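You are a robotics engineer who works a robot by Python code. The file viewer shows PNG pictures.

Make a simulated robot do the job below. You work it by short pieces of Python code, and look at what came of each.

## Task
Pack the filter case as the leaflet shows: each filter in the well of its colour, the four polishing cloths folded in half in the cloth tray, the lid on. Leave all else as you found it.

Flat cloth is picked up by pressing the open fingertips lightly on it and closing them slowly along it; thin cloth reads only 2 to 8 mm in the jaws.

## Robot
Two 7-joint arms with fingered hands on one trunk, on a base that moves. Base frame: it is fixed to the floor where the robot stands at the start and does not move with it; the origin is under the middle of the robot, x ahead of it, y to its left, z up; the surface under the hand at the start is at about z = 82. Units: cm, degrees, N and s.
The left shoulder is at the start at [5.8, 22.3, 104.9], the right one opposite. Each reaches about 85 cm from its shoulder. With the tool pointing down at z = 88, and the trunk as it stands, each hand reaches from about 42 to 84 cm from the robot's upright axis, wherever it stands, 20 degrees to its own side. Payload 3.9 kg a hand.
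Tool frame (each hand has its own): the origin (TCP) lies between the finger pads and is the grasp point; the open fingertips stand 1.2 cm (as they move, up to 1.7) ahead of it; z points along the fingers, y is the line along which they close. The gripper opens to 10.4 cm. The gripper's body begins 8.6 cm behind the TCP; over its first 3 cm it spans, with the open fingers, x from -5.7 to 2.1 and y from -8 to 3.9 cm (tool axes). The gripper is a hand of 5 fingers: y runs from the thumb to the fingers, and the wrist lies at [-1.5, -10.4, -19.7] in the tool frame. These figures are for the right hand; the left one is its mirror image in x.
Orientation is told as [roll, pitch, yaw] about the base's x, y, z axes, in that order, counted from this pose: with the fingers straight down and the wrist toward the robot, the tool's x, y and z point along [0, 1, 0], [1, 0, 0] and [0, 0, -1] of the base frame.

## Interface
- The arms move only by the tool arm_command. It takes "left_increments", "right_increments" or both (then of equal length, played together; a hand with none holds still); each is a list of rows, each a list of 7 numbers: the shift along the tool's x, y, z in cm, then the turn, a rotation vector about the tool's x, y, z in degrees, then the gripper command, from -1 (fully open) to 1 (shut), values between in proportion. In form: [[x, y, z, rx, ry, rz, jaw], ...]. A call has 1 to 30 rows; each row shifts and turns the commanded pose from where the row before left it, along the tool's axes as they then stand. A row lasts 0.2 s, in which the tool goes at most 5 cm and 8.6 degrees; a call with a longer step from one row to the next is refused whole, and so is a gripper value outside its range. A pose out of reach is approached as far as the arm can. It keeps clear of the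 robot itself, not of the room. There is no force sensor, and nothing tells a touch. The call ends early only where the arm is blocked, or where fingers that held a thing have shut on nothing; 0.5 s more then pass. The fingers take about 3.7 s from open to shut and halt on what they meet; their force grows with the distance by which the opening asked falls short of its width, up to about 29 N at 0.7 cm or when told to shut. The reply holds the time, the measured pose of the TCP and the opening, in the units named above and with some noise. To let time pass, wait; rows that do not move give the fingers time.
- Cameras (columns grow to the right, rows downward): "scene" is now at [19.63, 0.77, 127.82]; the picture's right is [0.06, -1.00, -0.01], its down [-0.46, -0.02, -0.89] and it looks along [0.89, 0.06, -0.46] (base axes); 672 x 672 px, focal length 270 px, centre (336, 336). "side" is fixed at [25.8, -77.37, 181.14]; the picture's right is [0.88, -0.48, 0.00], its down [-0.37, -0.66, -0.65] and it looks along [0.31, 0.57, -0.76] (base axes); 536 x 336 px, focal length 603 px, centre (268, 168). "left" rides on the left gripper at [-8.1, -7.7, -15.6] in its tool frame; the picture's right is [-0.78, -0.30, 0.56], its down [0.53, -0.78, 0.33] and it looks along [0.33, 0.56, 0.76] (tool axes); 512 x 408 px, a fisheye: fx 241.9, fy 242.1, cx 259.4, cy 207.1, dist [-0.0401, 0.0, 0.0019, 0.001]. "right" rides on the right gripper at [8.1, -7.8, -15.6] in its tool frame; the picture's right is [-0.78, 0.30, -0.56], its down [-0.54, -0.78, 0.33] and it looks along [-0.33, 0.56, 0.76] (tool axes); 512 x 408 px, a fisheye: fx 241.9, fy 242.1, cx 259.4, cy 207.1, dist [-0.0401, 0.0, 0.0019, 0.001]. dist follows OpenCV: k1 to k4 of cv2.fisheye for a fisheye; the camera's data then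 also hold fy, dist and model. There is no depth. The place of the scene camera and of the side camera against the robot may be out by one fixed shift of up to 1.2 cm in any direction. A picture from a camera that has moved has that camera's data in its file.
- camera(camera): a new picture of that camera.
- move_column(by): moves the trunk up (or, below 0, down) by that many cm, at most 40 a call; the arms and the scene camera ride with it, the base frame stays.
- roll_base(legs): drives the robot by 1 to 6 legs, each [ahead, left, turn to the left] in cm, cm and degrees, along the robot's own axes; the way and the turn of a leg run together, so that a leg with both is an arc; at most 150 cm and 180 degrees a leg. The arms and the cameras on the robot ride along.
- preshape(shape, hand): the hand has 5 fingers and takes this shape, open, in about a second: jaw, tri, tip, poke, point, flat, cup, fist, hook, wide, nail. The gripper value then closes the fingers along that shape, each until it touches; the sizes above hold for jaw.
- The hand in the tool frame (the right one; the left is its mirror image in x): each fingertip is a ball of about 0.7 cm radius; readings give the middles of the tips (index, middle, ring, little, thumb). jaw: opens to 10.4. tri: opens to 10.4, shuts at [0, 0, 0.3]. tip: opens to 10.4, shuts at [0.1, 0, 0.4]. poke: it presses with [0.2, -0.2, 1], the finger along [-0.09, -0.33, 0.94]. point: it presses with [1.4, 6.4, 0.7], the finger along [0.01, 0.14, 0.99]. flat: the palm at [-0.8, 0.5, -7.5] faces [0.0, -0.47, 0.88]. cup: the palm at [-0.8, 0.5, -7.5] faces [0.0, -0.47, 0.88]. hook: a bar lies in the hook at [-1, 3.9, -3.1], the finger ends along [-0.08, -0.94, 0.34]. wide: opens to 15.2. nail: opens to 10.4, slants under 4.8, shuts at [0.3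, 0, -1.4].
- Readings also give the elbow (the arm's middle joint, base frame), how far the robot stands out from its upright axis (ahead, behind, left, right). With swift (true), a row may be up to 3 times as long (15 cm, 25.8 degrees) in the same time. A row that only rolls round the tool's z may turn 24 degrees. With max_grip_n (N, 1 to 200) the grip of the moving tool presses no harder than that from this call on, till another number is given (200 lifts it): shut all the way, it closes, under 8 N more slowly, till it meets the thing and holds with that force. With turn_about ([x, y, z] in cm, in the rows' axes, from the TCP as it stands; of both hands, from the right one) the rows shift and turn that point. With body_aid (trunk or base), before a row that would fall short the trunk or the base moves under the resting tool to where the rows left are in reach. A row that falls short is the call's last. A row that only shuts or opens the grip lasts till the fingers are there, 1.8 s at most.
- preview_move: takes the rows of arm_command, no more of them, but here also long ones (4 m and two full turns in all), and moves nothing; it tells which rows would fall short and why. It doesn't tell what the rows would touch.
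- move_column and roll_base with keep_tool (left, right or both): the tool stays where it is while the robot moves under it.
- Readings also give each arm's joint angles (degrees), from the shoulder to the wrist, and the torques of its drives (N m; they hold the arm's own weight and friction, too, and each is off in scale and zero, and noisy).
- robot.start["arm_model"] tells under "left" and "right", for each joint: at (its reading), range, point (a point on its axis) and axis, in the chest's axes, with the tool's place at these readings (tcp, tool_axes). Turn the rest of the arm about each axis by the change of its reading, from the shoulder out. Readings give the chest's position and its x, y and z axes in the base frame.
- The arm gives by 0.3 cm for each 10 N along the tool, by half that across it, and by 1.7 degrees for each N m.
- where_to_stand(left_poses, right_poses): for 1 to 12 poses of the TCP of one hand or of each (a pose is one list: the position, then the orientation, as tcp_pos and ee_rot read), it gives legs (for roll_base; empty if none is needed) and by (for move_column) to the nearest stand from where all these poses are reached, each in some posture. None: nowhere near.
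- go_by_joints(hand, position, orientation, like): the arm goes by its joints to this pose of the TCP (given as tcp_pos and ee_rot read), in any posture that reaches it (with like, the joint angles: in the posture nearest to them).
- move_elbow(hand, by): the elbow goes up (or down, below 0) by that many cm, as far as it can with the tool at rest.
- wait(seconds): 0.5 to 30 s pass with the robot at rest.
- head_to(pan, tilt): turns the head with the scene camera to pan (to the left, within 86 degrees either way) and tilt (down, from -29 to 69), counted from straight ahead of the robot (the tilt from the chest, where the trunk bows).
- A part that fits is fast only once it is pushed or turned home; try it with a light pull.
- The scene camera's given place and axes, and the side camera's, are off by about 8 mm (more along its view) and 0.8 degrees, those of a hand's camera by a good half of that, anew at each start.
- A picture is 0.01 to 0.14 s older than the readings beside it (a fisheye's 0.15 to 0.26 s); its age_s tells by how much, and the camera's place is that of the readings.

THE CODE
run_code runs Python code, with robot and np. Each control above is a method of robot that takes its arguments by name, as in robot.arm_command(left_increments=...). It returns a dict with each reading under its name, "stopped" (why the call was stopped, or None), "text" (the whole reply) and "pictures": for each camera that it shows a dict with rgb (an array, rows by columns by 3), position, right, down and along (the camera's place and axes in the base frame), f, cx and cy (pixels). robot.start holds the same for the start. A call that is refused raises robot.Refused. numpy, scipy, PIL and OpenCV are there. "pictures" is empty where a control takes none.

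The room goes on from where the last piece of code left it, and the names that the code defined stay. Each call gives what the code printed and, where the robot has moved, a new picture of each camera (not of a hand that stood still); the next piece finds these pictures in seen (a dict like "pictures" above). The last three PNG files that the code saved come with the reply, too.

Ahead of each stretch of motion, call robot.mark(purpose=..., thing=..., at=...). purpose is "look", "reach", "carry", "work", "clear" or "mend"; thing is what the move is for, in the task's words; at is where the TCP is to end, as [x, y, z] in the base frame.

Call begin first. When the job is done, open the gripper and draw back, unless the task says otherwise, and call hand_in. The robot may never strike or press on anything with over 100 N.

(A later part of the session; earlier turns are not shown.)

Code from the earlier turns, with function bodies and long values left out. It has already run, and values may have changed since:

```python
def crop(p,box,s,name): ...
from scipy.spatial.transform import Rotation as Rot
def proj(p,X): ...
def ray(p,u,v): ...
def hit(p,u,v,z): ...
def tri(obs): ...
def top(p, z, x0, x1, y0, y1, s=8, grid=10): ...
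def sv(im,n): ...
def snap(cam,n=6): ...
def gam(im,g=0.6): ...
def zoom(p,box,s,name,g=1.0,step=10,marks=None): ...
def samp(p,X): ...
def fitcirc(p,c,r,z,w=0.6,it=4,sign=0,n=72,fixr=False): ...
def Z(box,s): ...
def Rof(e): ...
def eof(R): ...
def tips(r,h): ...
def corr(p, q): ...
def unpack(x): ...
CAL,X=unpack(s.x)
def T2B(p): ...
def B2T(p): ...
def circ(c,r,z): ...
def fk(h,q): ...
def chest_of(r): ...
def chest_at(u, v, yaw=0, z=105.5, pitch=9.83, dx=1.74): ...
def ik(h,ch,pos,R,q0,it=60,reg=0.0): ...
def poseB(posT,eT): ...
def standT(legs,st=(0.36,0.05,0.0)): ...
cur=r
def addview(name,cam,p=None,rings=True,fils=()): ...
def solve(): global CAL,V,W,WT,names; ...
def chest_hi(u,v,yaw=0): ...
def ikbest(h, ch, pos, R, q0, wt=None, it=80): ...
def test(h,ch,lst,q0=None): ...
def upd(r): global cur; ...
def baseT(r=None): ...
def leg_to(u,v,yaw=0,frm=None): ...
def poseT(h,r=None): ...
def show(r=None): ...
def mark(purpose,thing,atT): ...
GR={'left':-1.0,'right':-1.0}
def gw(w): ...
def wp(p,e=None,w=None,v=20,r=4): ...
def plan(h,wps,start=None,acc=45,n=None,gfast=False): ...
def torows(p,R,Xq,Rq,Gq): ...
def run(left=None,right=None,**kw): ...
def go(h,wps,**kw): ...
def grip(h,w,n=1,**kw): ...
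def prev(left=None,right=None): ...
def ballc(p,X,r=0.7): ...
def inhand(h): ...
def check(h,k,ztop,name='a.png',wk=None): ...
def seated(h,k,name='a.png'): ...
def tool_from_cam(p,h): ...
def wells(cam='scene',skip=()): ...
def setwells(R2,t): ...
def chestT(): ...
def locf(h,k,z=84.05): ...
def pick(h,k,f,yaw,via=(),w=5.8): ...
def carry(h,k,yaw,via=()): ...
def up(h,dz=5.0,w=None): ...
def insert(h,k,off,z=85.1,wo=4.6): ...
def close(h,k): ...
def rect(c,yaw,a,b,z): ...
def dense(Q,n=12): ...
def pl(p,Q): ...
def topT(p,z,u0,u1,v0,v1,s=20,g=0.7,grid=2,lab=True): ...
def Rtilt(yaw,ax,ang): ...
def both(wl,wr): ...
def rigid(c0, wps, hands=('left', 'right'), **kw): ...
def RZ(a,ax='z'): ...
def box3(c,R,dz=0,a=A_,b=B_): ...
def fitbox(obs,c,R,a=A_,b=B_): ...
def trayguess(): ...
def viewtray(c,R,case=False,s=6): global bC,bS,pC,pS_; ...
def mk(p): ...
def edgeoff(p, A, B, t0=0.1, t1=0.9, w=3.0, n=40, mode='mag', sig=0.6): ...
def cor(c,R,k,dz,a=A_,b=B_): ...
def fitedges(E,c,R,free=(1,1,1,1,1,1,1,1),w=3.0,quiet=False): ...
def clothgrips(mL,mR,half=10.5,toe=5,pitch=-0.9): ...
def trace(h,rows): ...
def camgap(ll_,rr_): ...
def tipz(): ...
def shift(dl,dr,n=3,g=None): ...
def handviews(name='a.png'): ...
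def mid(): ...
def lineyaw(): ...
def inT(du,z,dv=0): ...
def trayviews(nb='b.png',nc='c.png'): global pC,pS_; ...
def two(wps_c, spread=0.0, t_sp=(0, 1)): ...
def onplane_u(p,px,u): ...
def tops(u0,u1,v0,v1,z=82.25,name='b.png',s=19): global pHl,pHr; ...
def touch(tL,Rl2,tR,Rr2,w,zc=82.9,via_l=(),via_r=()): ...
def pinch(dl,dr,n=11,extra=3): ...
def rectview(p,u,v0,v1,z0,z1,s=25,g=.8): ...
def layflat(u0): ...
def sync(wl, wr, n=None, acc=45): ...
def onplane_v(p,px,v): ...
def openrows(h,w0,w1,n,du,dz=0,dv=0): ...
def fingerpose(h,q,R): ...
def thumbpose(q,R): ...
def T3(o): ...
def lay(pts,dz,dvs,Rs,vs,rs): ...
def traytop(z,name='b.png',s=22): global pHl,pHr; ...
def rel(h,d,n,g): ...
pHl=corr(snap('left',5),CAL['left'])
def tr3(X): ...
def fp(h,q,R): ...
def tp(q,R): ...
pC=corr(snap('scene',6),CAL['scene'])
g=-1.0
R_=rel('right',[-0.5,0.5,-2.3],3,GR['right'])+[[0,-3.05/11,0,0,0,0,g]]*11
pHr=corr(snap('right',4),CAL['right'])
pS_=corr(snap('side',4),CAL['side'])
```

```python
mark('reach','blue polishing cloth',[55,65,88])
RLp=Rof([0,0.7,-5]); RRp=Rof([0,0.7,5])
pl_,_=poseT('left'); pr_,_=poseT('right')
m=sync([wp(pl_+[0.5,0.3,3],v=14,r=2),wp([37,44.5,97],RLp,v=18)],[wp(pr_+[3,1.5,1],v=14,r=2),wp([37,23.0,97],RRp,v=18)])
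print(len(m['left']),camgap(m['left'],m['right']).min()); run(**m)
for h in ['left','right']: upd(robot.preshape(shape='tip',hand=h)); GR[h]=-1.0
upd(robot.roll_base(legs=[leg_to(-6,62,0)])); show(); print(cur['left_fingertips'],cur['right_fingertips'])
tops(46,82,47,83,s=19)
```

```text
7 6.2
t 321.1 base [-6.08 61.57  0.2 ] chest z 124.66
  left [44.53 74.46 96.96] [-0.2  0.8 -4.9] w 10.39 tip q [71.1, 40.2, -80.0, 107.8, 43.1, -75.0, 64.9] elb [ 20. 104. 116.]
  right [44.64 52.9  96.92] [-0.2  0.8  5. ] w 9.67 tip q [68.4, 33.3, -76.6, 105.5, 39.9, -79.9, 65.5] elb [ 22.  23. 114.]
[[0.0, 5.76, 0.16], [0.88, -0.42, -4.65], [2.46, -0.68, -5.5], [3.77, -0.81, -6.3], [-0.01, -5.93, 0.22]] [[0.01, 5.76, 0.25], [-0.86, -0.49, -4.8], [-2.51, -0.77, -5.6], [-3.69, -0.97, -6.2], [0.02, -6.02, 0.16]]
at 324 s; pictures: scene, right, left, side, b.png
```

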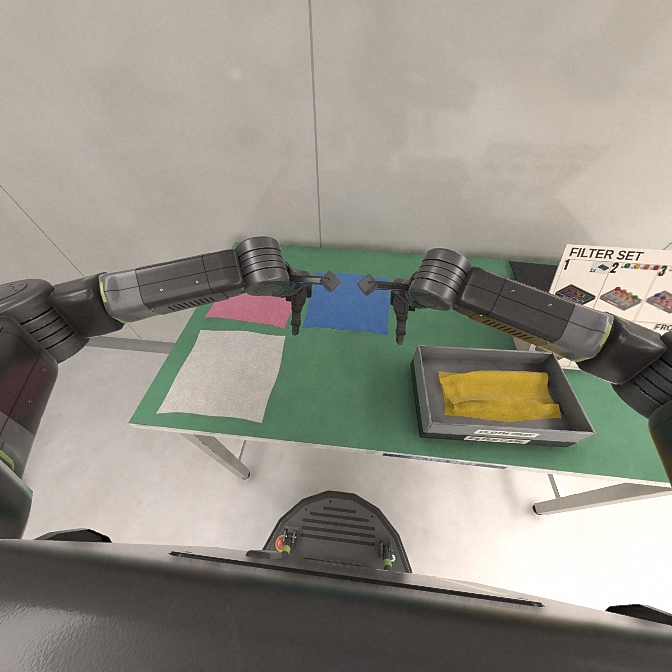

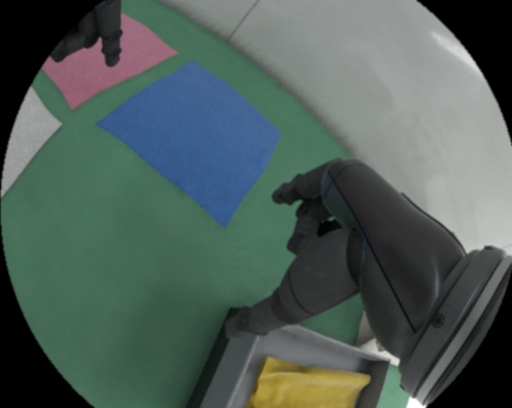

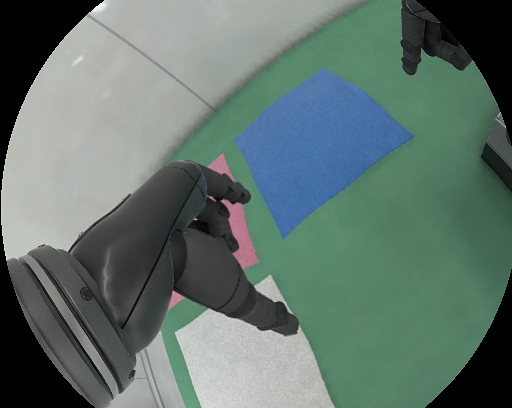

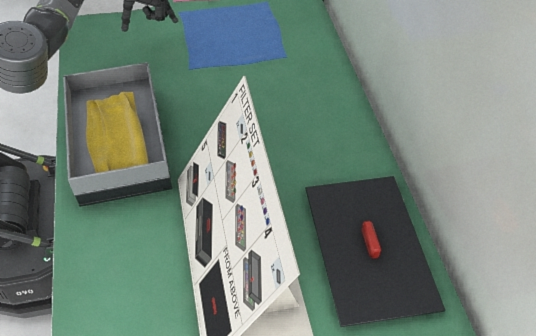

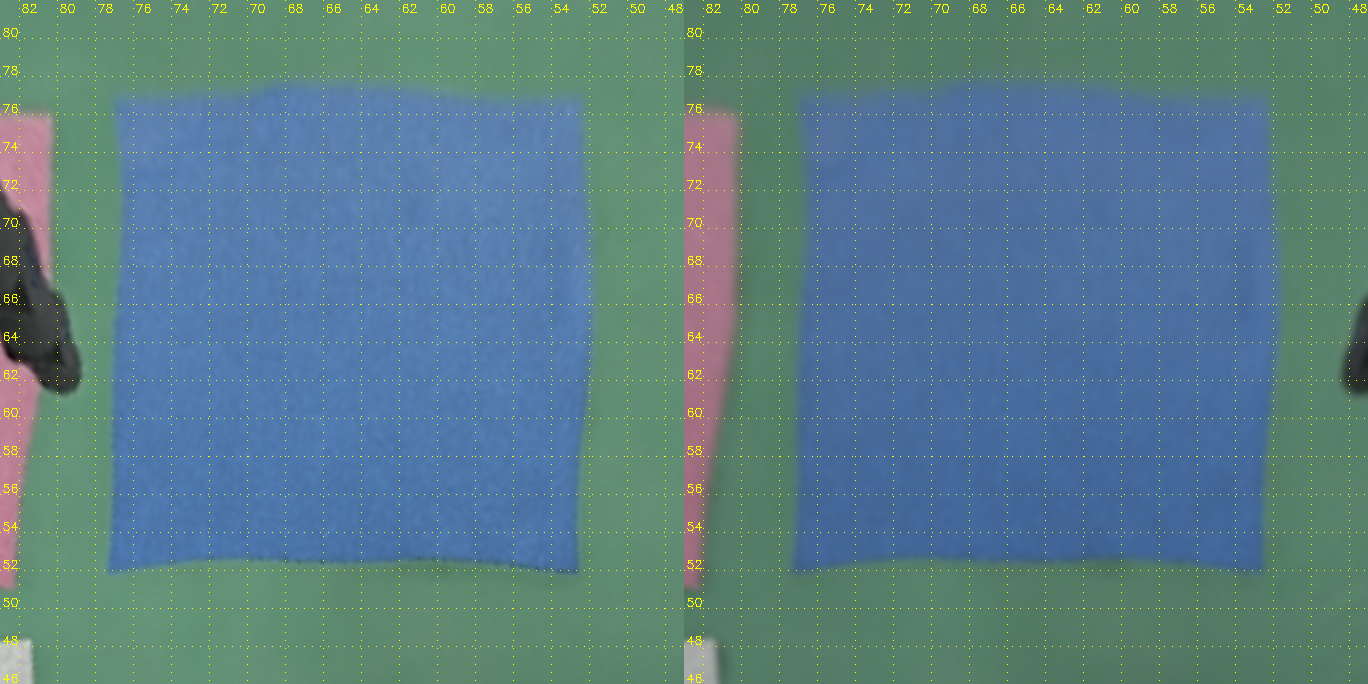

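```python
mark('reach','blue polishing cloth',[54.55,65,83.3])
m=sync([wp([53.5,75.5,90],RLp,w=3.8,v=9,r=4),wp([54.55,75.5,84.6],v=7)],[wp([53.5,54.4,90],RRp,w=3.8,v=9,r=4),wp([54.55,54.4,84.6],v=7)])
t=robot.preview_move(left_increments=m['left'],right_increments=m['right'])['text']; print(len(m['left']),camgap(m['left'],m['right']).min(),t[:100])
def tip2():
    for h in ['left','right']: print('  ',h,'tips',B2T(tips(cur,h))[[0,4]].round(2).tolist(),'tool',[cur[h+'_fingertips'][i] for i in (0,4)],'w',cur[h+'_width'],'tq',cur[h+'_joint torques'])
if t.startswith('every row'):
    run(**m); show(); tip2(); handviews('a.png')
```

```text
11 5.8 every row is in reach
left fingertips at the last pose, as now bent (base frame): [[79.8, 53.8, 84.4
t 328.1 base [-6.08 61.57  0.2 ] chest z 124.66
  left [54.5  75.46 84.63] [-0.1  0.8 -4.9] w 3.98 tip q [63.8, 27.7, -82.6, 72.3, 40.3, -52.5, 52.9] elb [ 22.  97. 112.]
  right [54.49 54.34 84.58] [-0.1  0.8  5. ] w 3.83 tip q [62.3, 18.8, -79.8, 68.4, 35.5, -57.1, 55.3] elb [ 23.  31. 110.]
   left tips [[57.05, 75.27, 84.2], [51.8, 75.67, 84.41]] tool [[0.03, 2.56, 0.39], [-0.02, -2.71, 0.26]] w 3.98 tq [17.66, 1.06, 5.7, 0.67, -0.37, 0.66, 0.06]
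   right tips [[57.17, 54.55, 84.09], [51.77, 54.16, 84.3]] tool [[-0.03, 2.7, 0.45], [0.06, -2.72, 0.32]] w 3.83 tq [16.76, -0.58, 5.46, 2.29, -0.44, 0.47, -0.05]
at 328 s; pictures: scene, right, left, side, a.png
```

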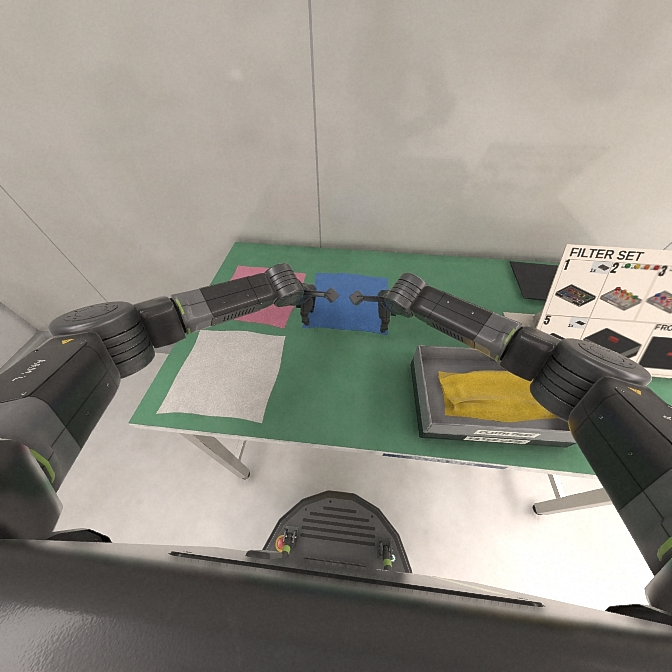

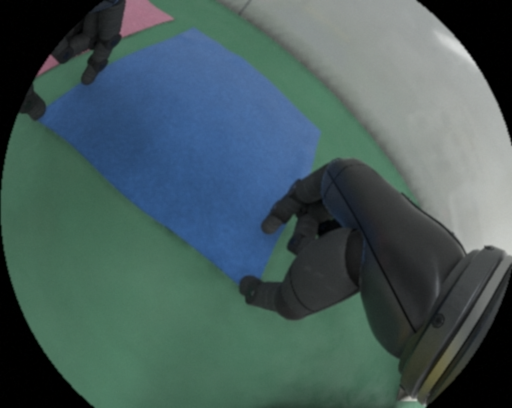

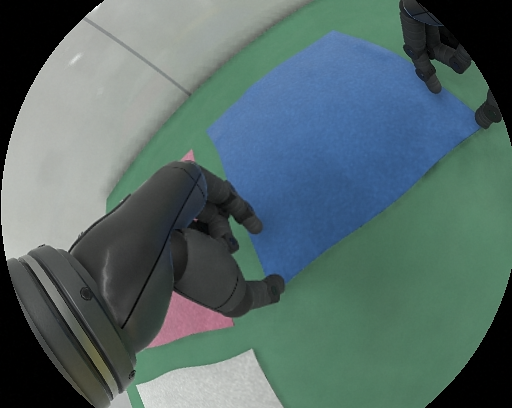

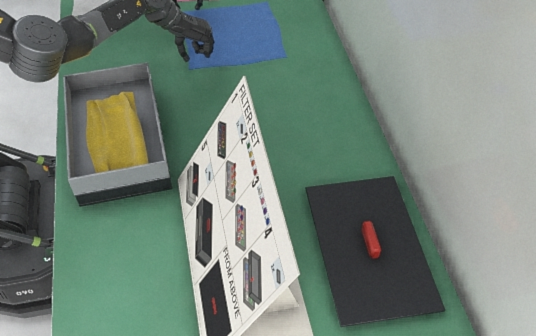

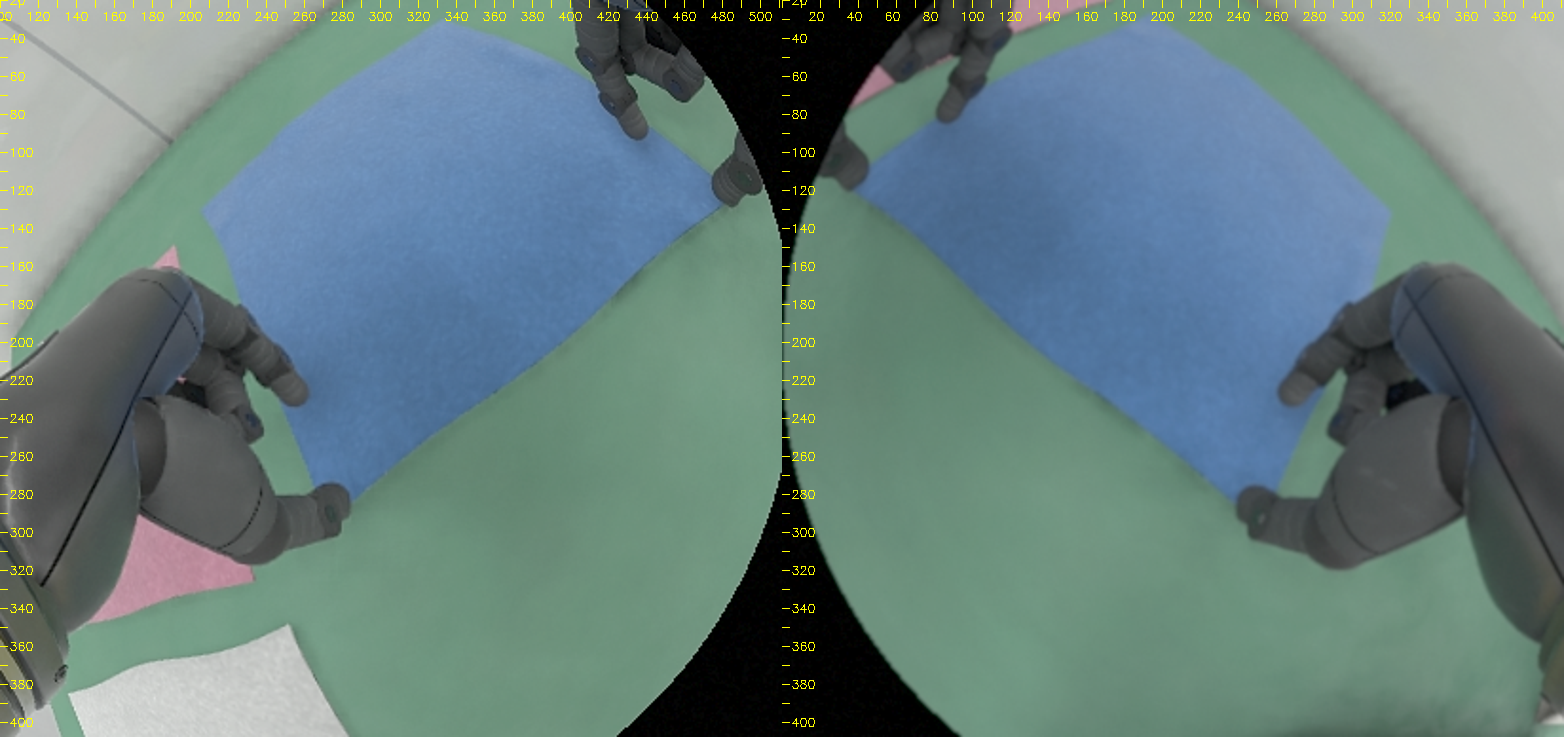

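```python
mark('reach','blue polishing cloth',[54.85,65,83.3])
m=sync([wp([54.85,75.5,83.03],Rof([0,0,-5]),v=4)],[wp([54.85,54.4,83.03],Rof([0,0,5]),v=4)])
run(**m); show(); tip2()
run(**shift([0,0,0],[0,0,0],n=2,g=1.0),max_grip_n=15); show(); tip2()
handviews('a.png'); tops(46,82,47,83,s=19)
```

```text
t 329.1 base [-6.08 61.57  0.2 ] chest z 124.67
  left [54.86 75.47 83.19] [ 0.  -0.3 -4.9] w 3.98 tip q [62.3, 26.5, -82.6, 69.7, 38.2, -50.0, 53.2] elb [ 22.  97. 111.]
  right [54.88 54.41 83.24] [ 0.3 -0.1  4.9] w 3.89 tip q [61.0, 17.8, -79.7, 65.7, 34.0, -54.2, 55.4] elb [ 23.  31. 110.]
   left tips [[57.39, 75.31, 82.95], [52.16, 75.68, 82.92]] tool [[0.06, 2.53, 0.25], [-0.02, -2.71, 0.26]] w 3.98 tq [16.24, 1.05, 4.67, -0.07, -0.09, 0.66, 0.02]
   right tips [[57.31, 54.71, 82.81], [52.16, 54.24, 82.92]] tool [[0.09, 2.45, 0.43], [0.06, -2.72, 0.32]] w 3.89 tq [15.11, -1.47, 4.27, 1.84, -0.09, 0.32, -0.14]
t 332.3 base [-6.08 61.57  0.2 ] chest z 124.66
  left [54.99 75.36 83.23] [ 0.  -0.3 -5. ] w 0.93 tip q [62.4, 26.5, -82.6, 69.6, 38.2, -49.9, 53.2] elb [ 22.  97. 111.]
  right [55.04 54.41 83.37] [ 0.4 -0.3  4.9] w 0.0 tip q [61.1, 17.8, -79.6, 65.7, 33.9, -54.2, 55.5] elb [ 23.  31. 110.]
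   left tips [[56.04, 75.06, 82.99], [54.69, 75.23, 83.08]] tool [[-0.21, 1.08, 0.25], [-0.15, -0.28, 0.15]] w 0.93 tq [14.8, 1.99, 3.6, 0.25, 0.02, 0.1, 0.02]
   right tips [[55.88, 54.71, 82.89], [54.55, 54.32, 83.02]] tool [[0.22, 0.86, 0.49], [-0.05, -0.5, 0.35]] w 0.0 tq [13.04, -1.24, 3.1, 2.16, 0.17, -0.06, -0.11]
at 332 s; pictures: scene, right, left, side, a.png, b.png
```

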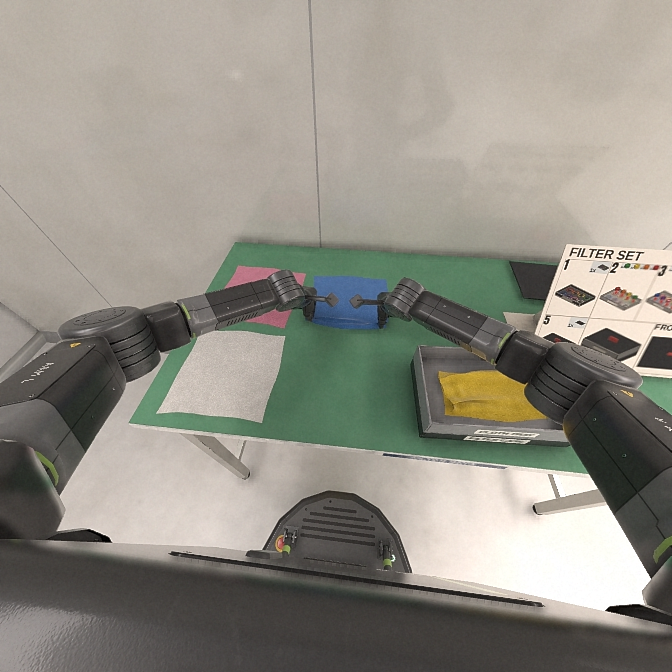

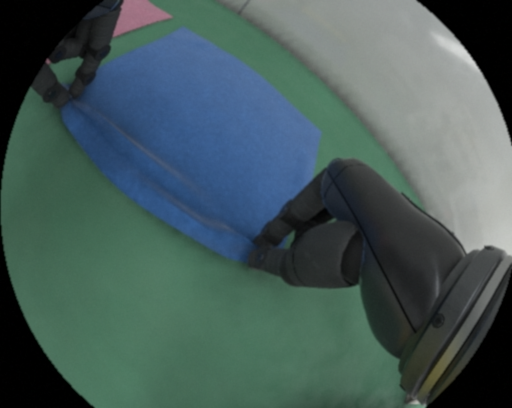

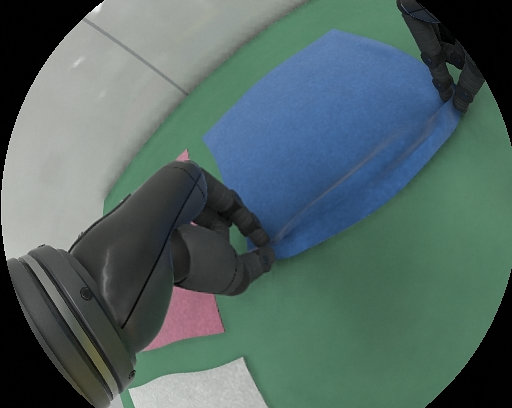

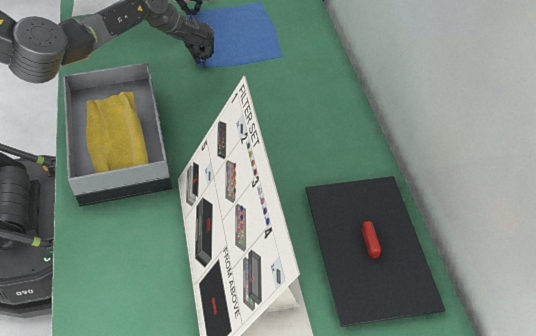

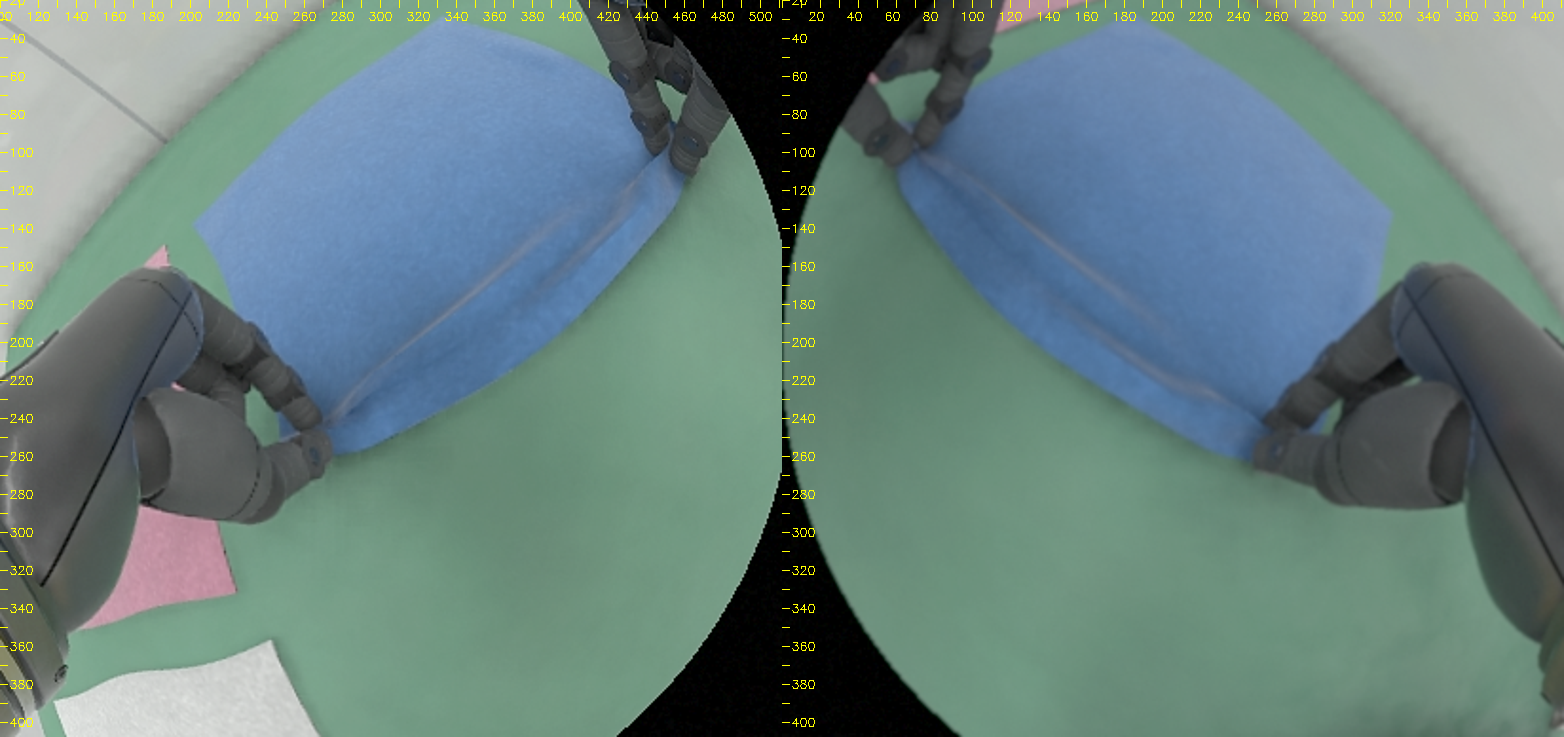

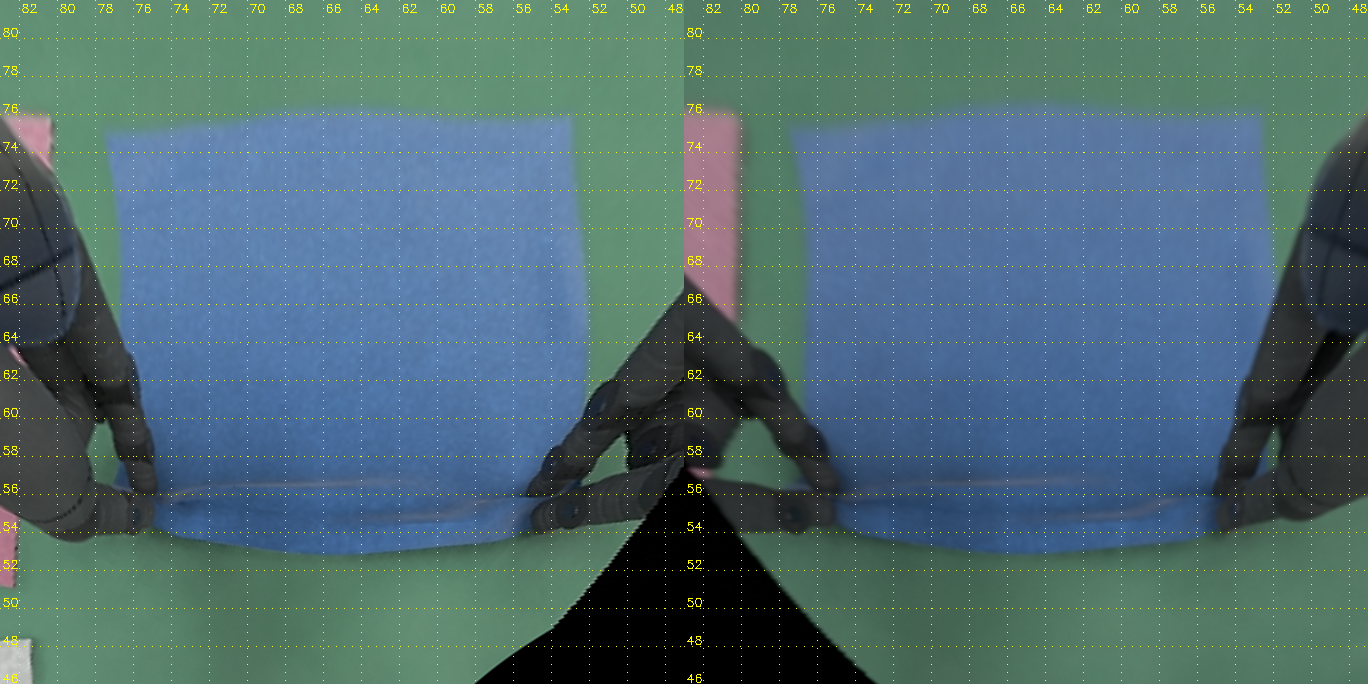

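```python
mark('carry','blue polishing cloth',[55.5,65,89])
a=shift([0,0,0.8],[0,0,0.8],n=2,g=1.0); b=shift([0.8,0.2,5.2],[0.8,-0.2,5.2],n=3,g=1.0)
run(left=a['left']+b['left'],right=a['right']+b['right']); show(); tip2()
handviews('a.png')
```

```text
t 334.0 base [-6.08 61.57  0.2 ] chest z 124.71
  left [55.7  75.69 89.07] [ 0.  -0.1 -4.9] w 0.89 tip q [67.7, 28.8, -81.5, 74.4, 43.4, -55.8, 51.1] elb [ 23.  98. 114.]
  right [55.74 54.25 89.05] [0.3 0.  4.9] w 0.0 tip q [66.0, 19.8, -78.2, 70.5, 38.6, -60.1, 53.5] elb [ 24.  30. 112.]
   left tips [[56.76, 75.38, 88.82], [55.41, 75.56, 88.92]] tool [[-0.21, 1.08, 0.25], [-0.15, -0.28, 0.15]] w 0.89 tq [18.4, 2.08, 5.86, 0.13, -0.41, 0.34, 0.02]
   right tips [[56.58, 54.54, 88.56], [55.25, 54.16, 88.7]] tool [[0.22, 0.86, 0.49], [-0.05, -0.5, 0.35]] w 0.0 tq [17.48, -0.49, 5.86, 1.91, -0.59, 0.3, -0.09]
at 334 s; pictures: scene, right, left, side, a.png
```

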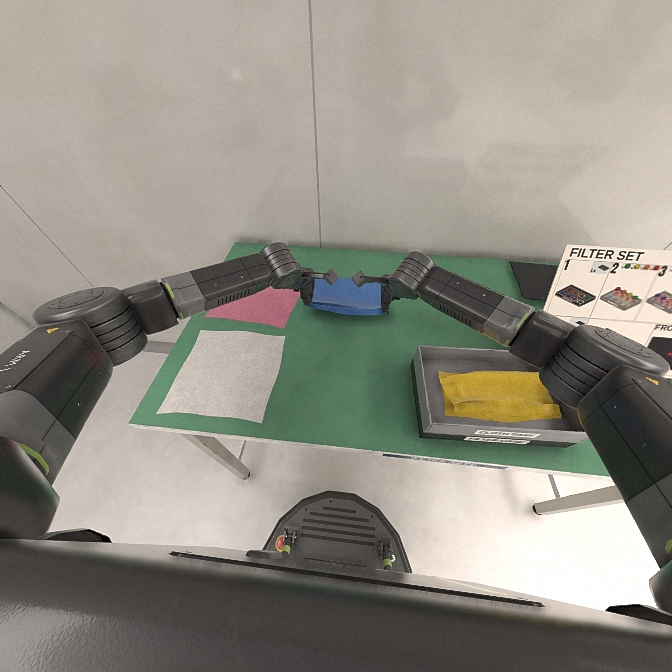

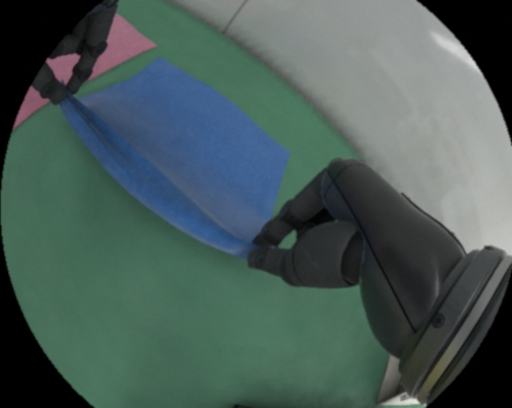

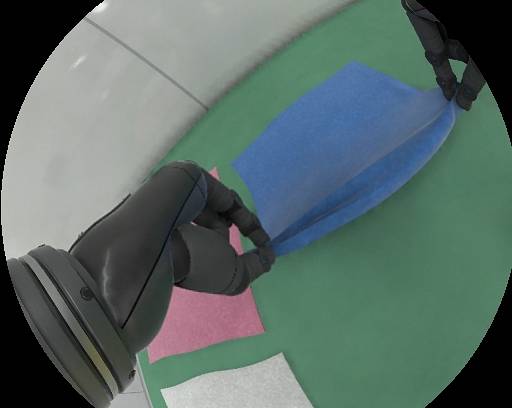

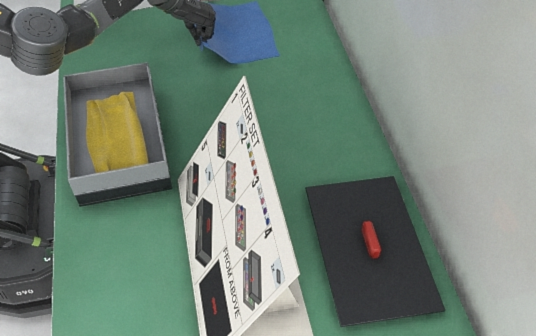

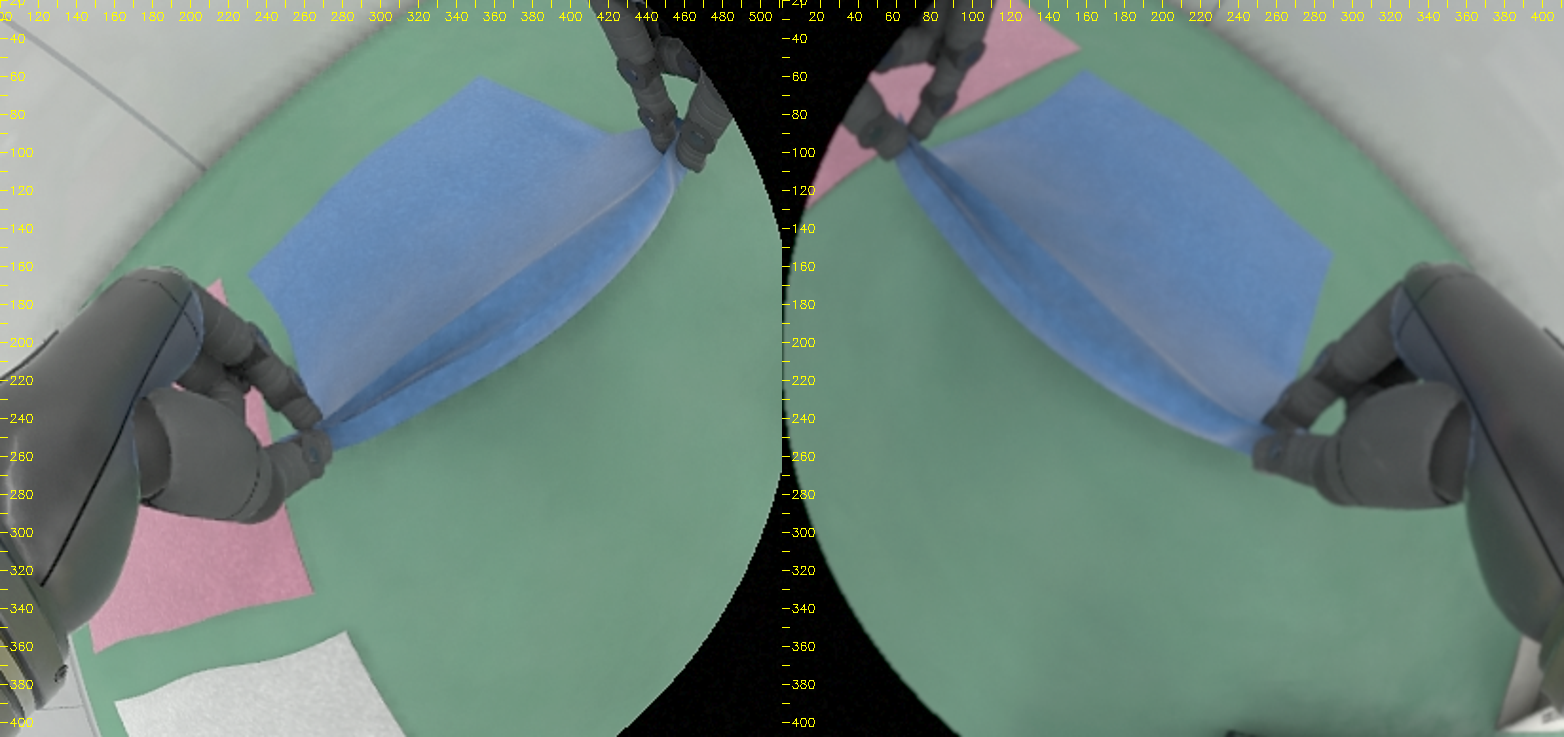

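```python
mark('carry','blue polishing cloth',[29.5,30.6,115])
RLc=Rof([0,0,2-5]); RRc=Rof([0,0,2+5])
b0=baseT()
m=sync([wp([55,75.7,105],v=18,r=7),wp([47,74,115],v=20,r=6),wp([b0[0]+42.3,b0[1]+10.4,115],RLc,v=18)],[wp([55,54.2,105],v=18,r=7),wp([47.4,52.5,115],v=20,r=6),wp([b0[0]+43.1,b0[1]-11.1,115],RRc,v=18)])
t=robot.preview_move(left_increments=m['left'],right_increments=m['right'])['text']; print(len(m['left']),camgap(m['left'],m['right']).min(),t[:200])
def hangviews():
    global pS_,pC,pHl,pHr
    pS_=corr(snap('side',4),CAL['side']); pC=corr(snap('scene',4),CAL['scene']); handviews('a.png')
    pHl=corr(snap('left',3),CAL['left']); pHr=corr(snap('right',3),CAL['right'])
    zoom(pS_,(30,0,190,200),5,'c.png',0.8)
    uv=proj(pC,T2B([31,30.6,102])).astype(int); zoom(pC,(uv[0]-110,uv[1]-90,uv[0]+110,uv[1]+100),5,'b.png',0.8)
if t.startswith('every row'):
    run(**m)
    upd(robot.roll_base(legs=[leg_to(-13,31.2,0)])); show(); hangviews()
```

```text
13 6.2 every row is in reach
left fingertips at the last pose, as now bent (base frame): [[56.8, 57.5, 114.6], [56.0, 59.0, 120.8], [56.4, 60.5, 121.5], [56.7, 61.7, 122.1], [55.5, 58.0, 114.8]]
right finger
t 340.0 base [-12.75  31.45  -0.4 ] chest z 124.64
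  left [ 29.24  41.18 114.97] [ 0.3 -0.1 -3.4] w 0.89 tip q [91.4, 38.1, -70.5, 123.3, 64.7, -99.5, 75.2] elb [ 15.  72. 126.]
  right [ 29.85  19.74 114.98] [0.  0.  6.6] w 0.0 tip q [85.1, 38.9, -63.2, 122.5, 62.9, -100.4, 67.0] elb [ 15. -10. 123.]
at 342 s; pictures: scene, right, left, side, a.png, c.png, b.png
```

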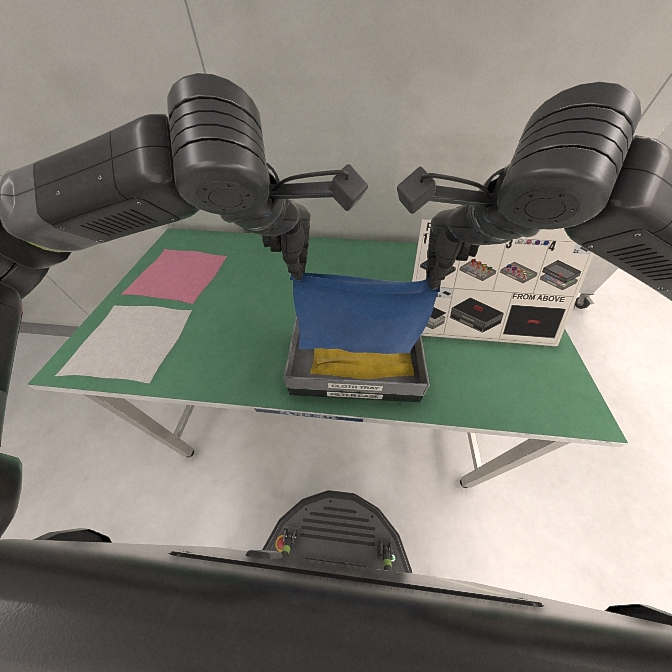

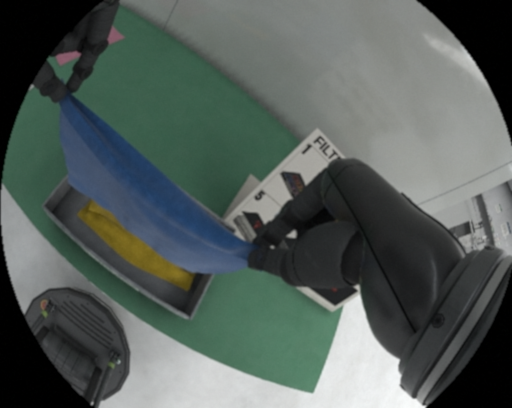

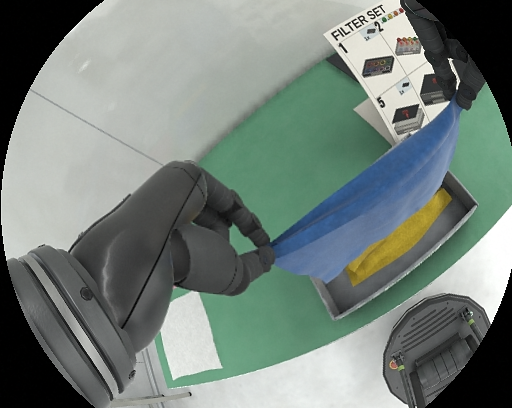

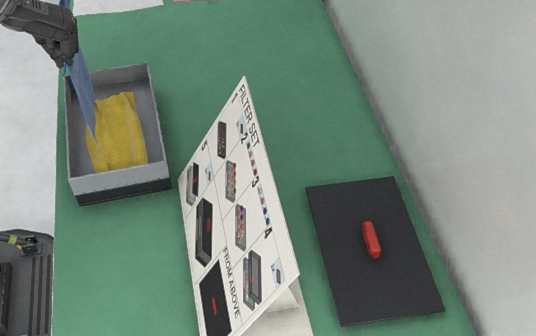

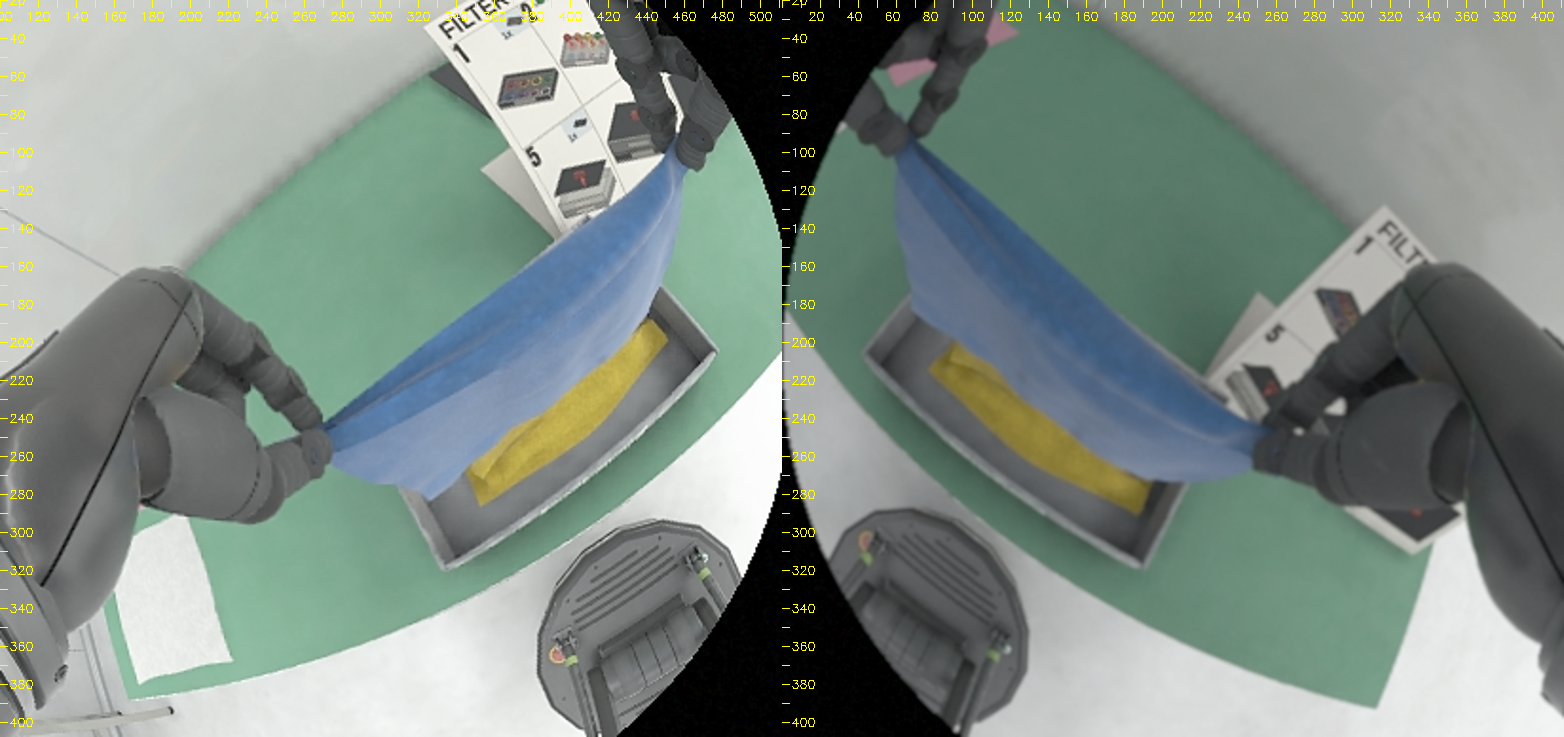

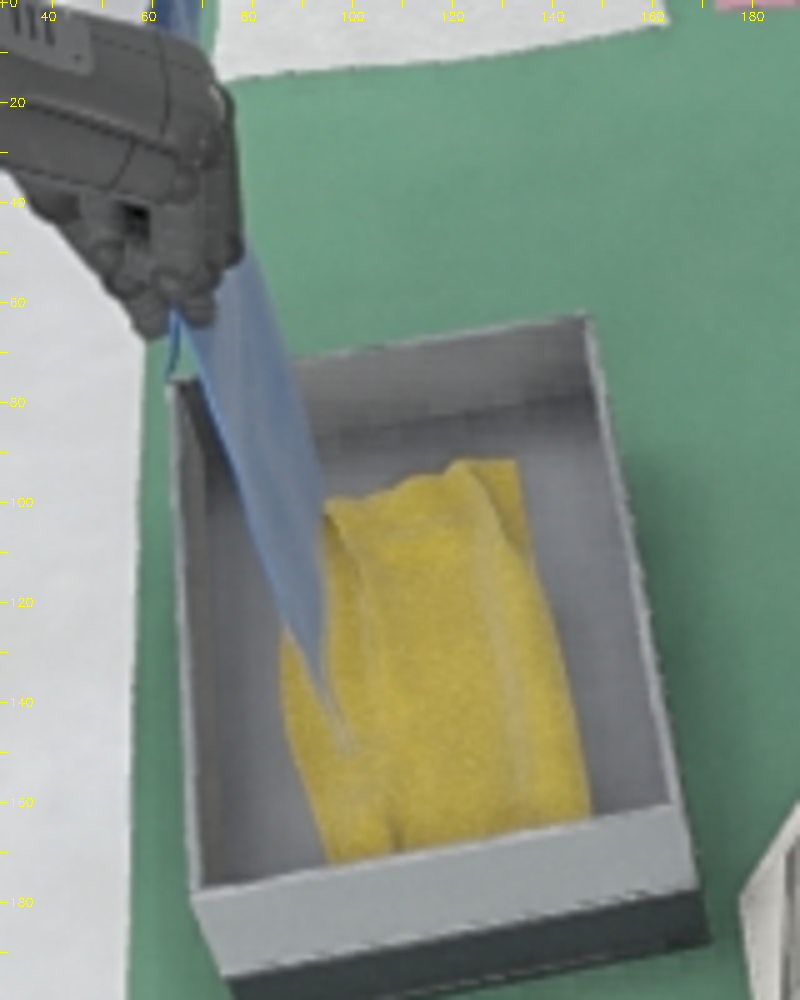

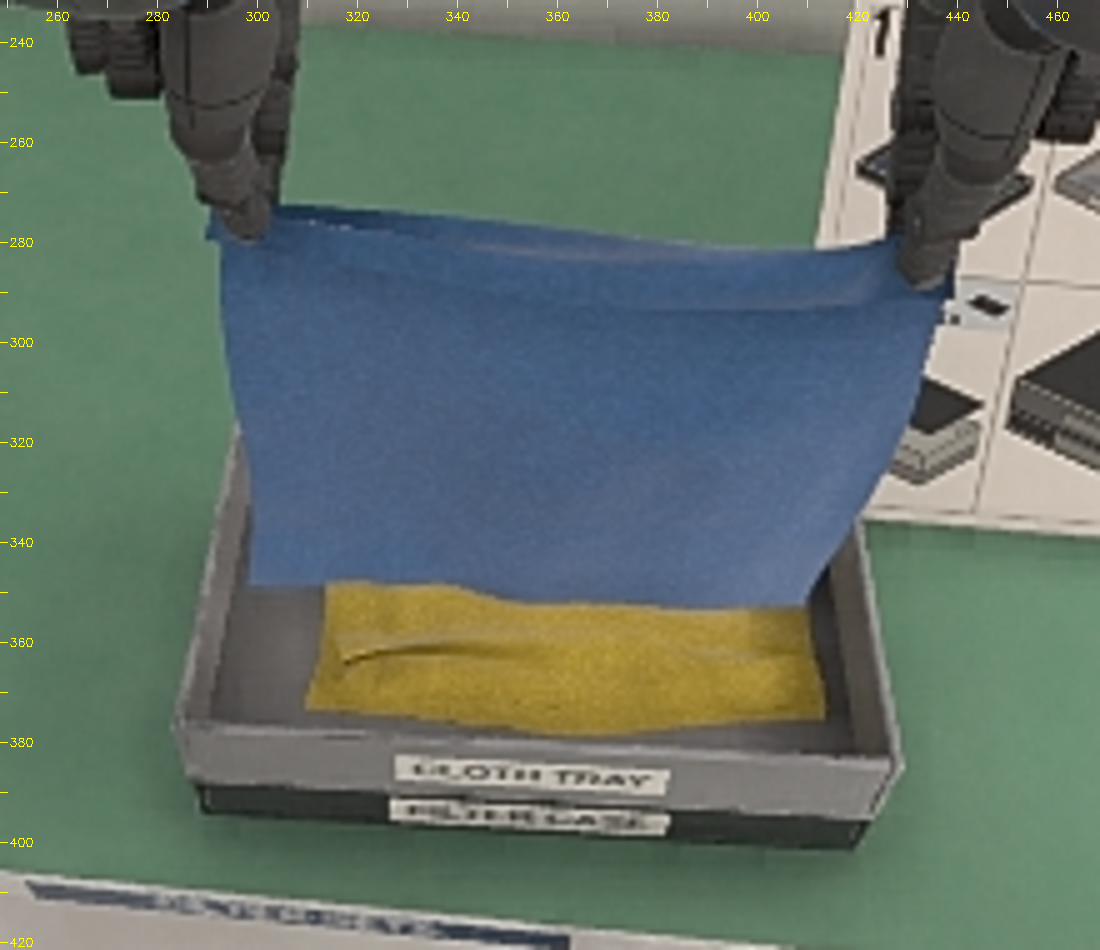

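```python
BL_=T3([(pC,298.3,348.3),(pHl,325,283),(pHr,69,184)])
BR_=T3([(pC,409.3,352.5),(pS_,100.5,151)])
HR_=T3([(pC,438.5,291),(pS_,63,75.5)])
print(np.linalg.norm(BL_-BR_))
for h in ['left','right']: print(h,tr3(B2T(tips(cur,h))[[0,4]]).tolist(),tr3(poseT(h)[0]))
```

```text
[29.32 43.48 93.59] tray [-4.05 13.04 93.59] [[0.2, 0.4], [0.9, -0.1], [-0.3, -1.5]]
[31.49 18.82 92.73] tray [ -2.77 -11.68  92.73] [[-0.2, -0.3], [-0.2, 0.3]]
[ 29.48  18.56 112.85] tray [ -4.79 -11.86 112.85] [[0.2, 0.3], [0.2, -0.3]]
24.7678804597624
left [[-3.16, 10.44, 114.72], [-4.51, 10.63, 114.82]] [[ -4.21  10.75 114.97]]
right [[-3.54, -10.41, 114.49], [-4.85, -10.62, 114.55]] [[ -4.38 -10.7  114.98]]
at 342 s; pictures: none, as the robot has not moved
```

```python
CC=np.array([33.70,30.62]); RC=Rot.from_euler('z',2.6,degrees=True).as_matrix()
OFFP={'left':np.array([0.37,-0.2]),'right':np.array([0.2,0.2])}
DZ={'left':-0.65,'right':0}; DV={'left':10.7,'right':-10.5}; RS={'left':Rof([0,0,2.6-5]),'right':Rof([0,0,2.6+5])}
mark('work','blue polishing cloth',inT(8.0,97))
m=lay([({'left':-4.4,'right':-5.0},111.2),({'left':-4.0,'right':-4.6},109.1),({'left':-1.5,'right':-2.0},107.6),(8.3,97.5)],DZ,DV,RS,[10,7,9,11],[1.5,1,1.5,0])
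t=robot.preview_move(left_increments=m['left'],right_increments=m['right'])['text']; print(len(m['left']),camgap(m['left'],m['right']).min(),t[:100])
if t.startswith('every row'):
    run(**m); show(); handviews('a.png'); traytop(86.8)
    pS_=corr(snap('side',4),CAL['side']); zoom(pS_,(50,20,200,200),5.5,'c.png',0.8)
```

```text
14 6.1 every row is in reach
left fingertips at the last pose, as now bent (base frame): [[52.7, 27.4, 96.5
t 345.8 base [-12.75  31.46  -0.3 ] chest z 124.7
  left [41.11 41.93 96.81] [ 0.2  0.  -2.6] w 0.89 tip q [73.8, 34.3, -82.6, 99.2, 42.7, -73.7, 66.4] elb [ 16.  70. 117.]
  right [42.3  20.38 97.52] [-0.1  0.1  7.4] w 0.0 tip q [69.2, 33.0, -74.0, 96.0, 43.1, -73.3, 55.0] elb [ 15.  -7. 115.]
at 346 s; pictures: scene, right, left, side, a.png, b.png, c.png
```

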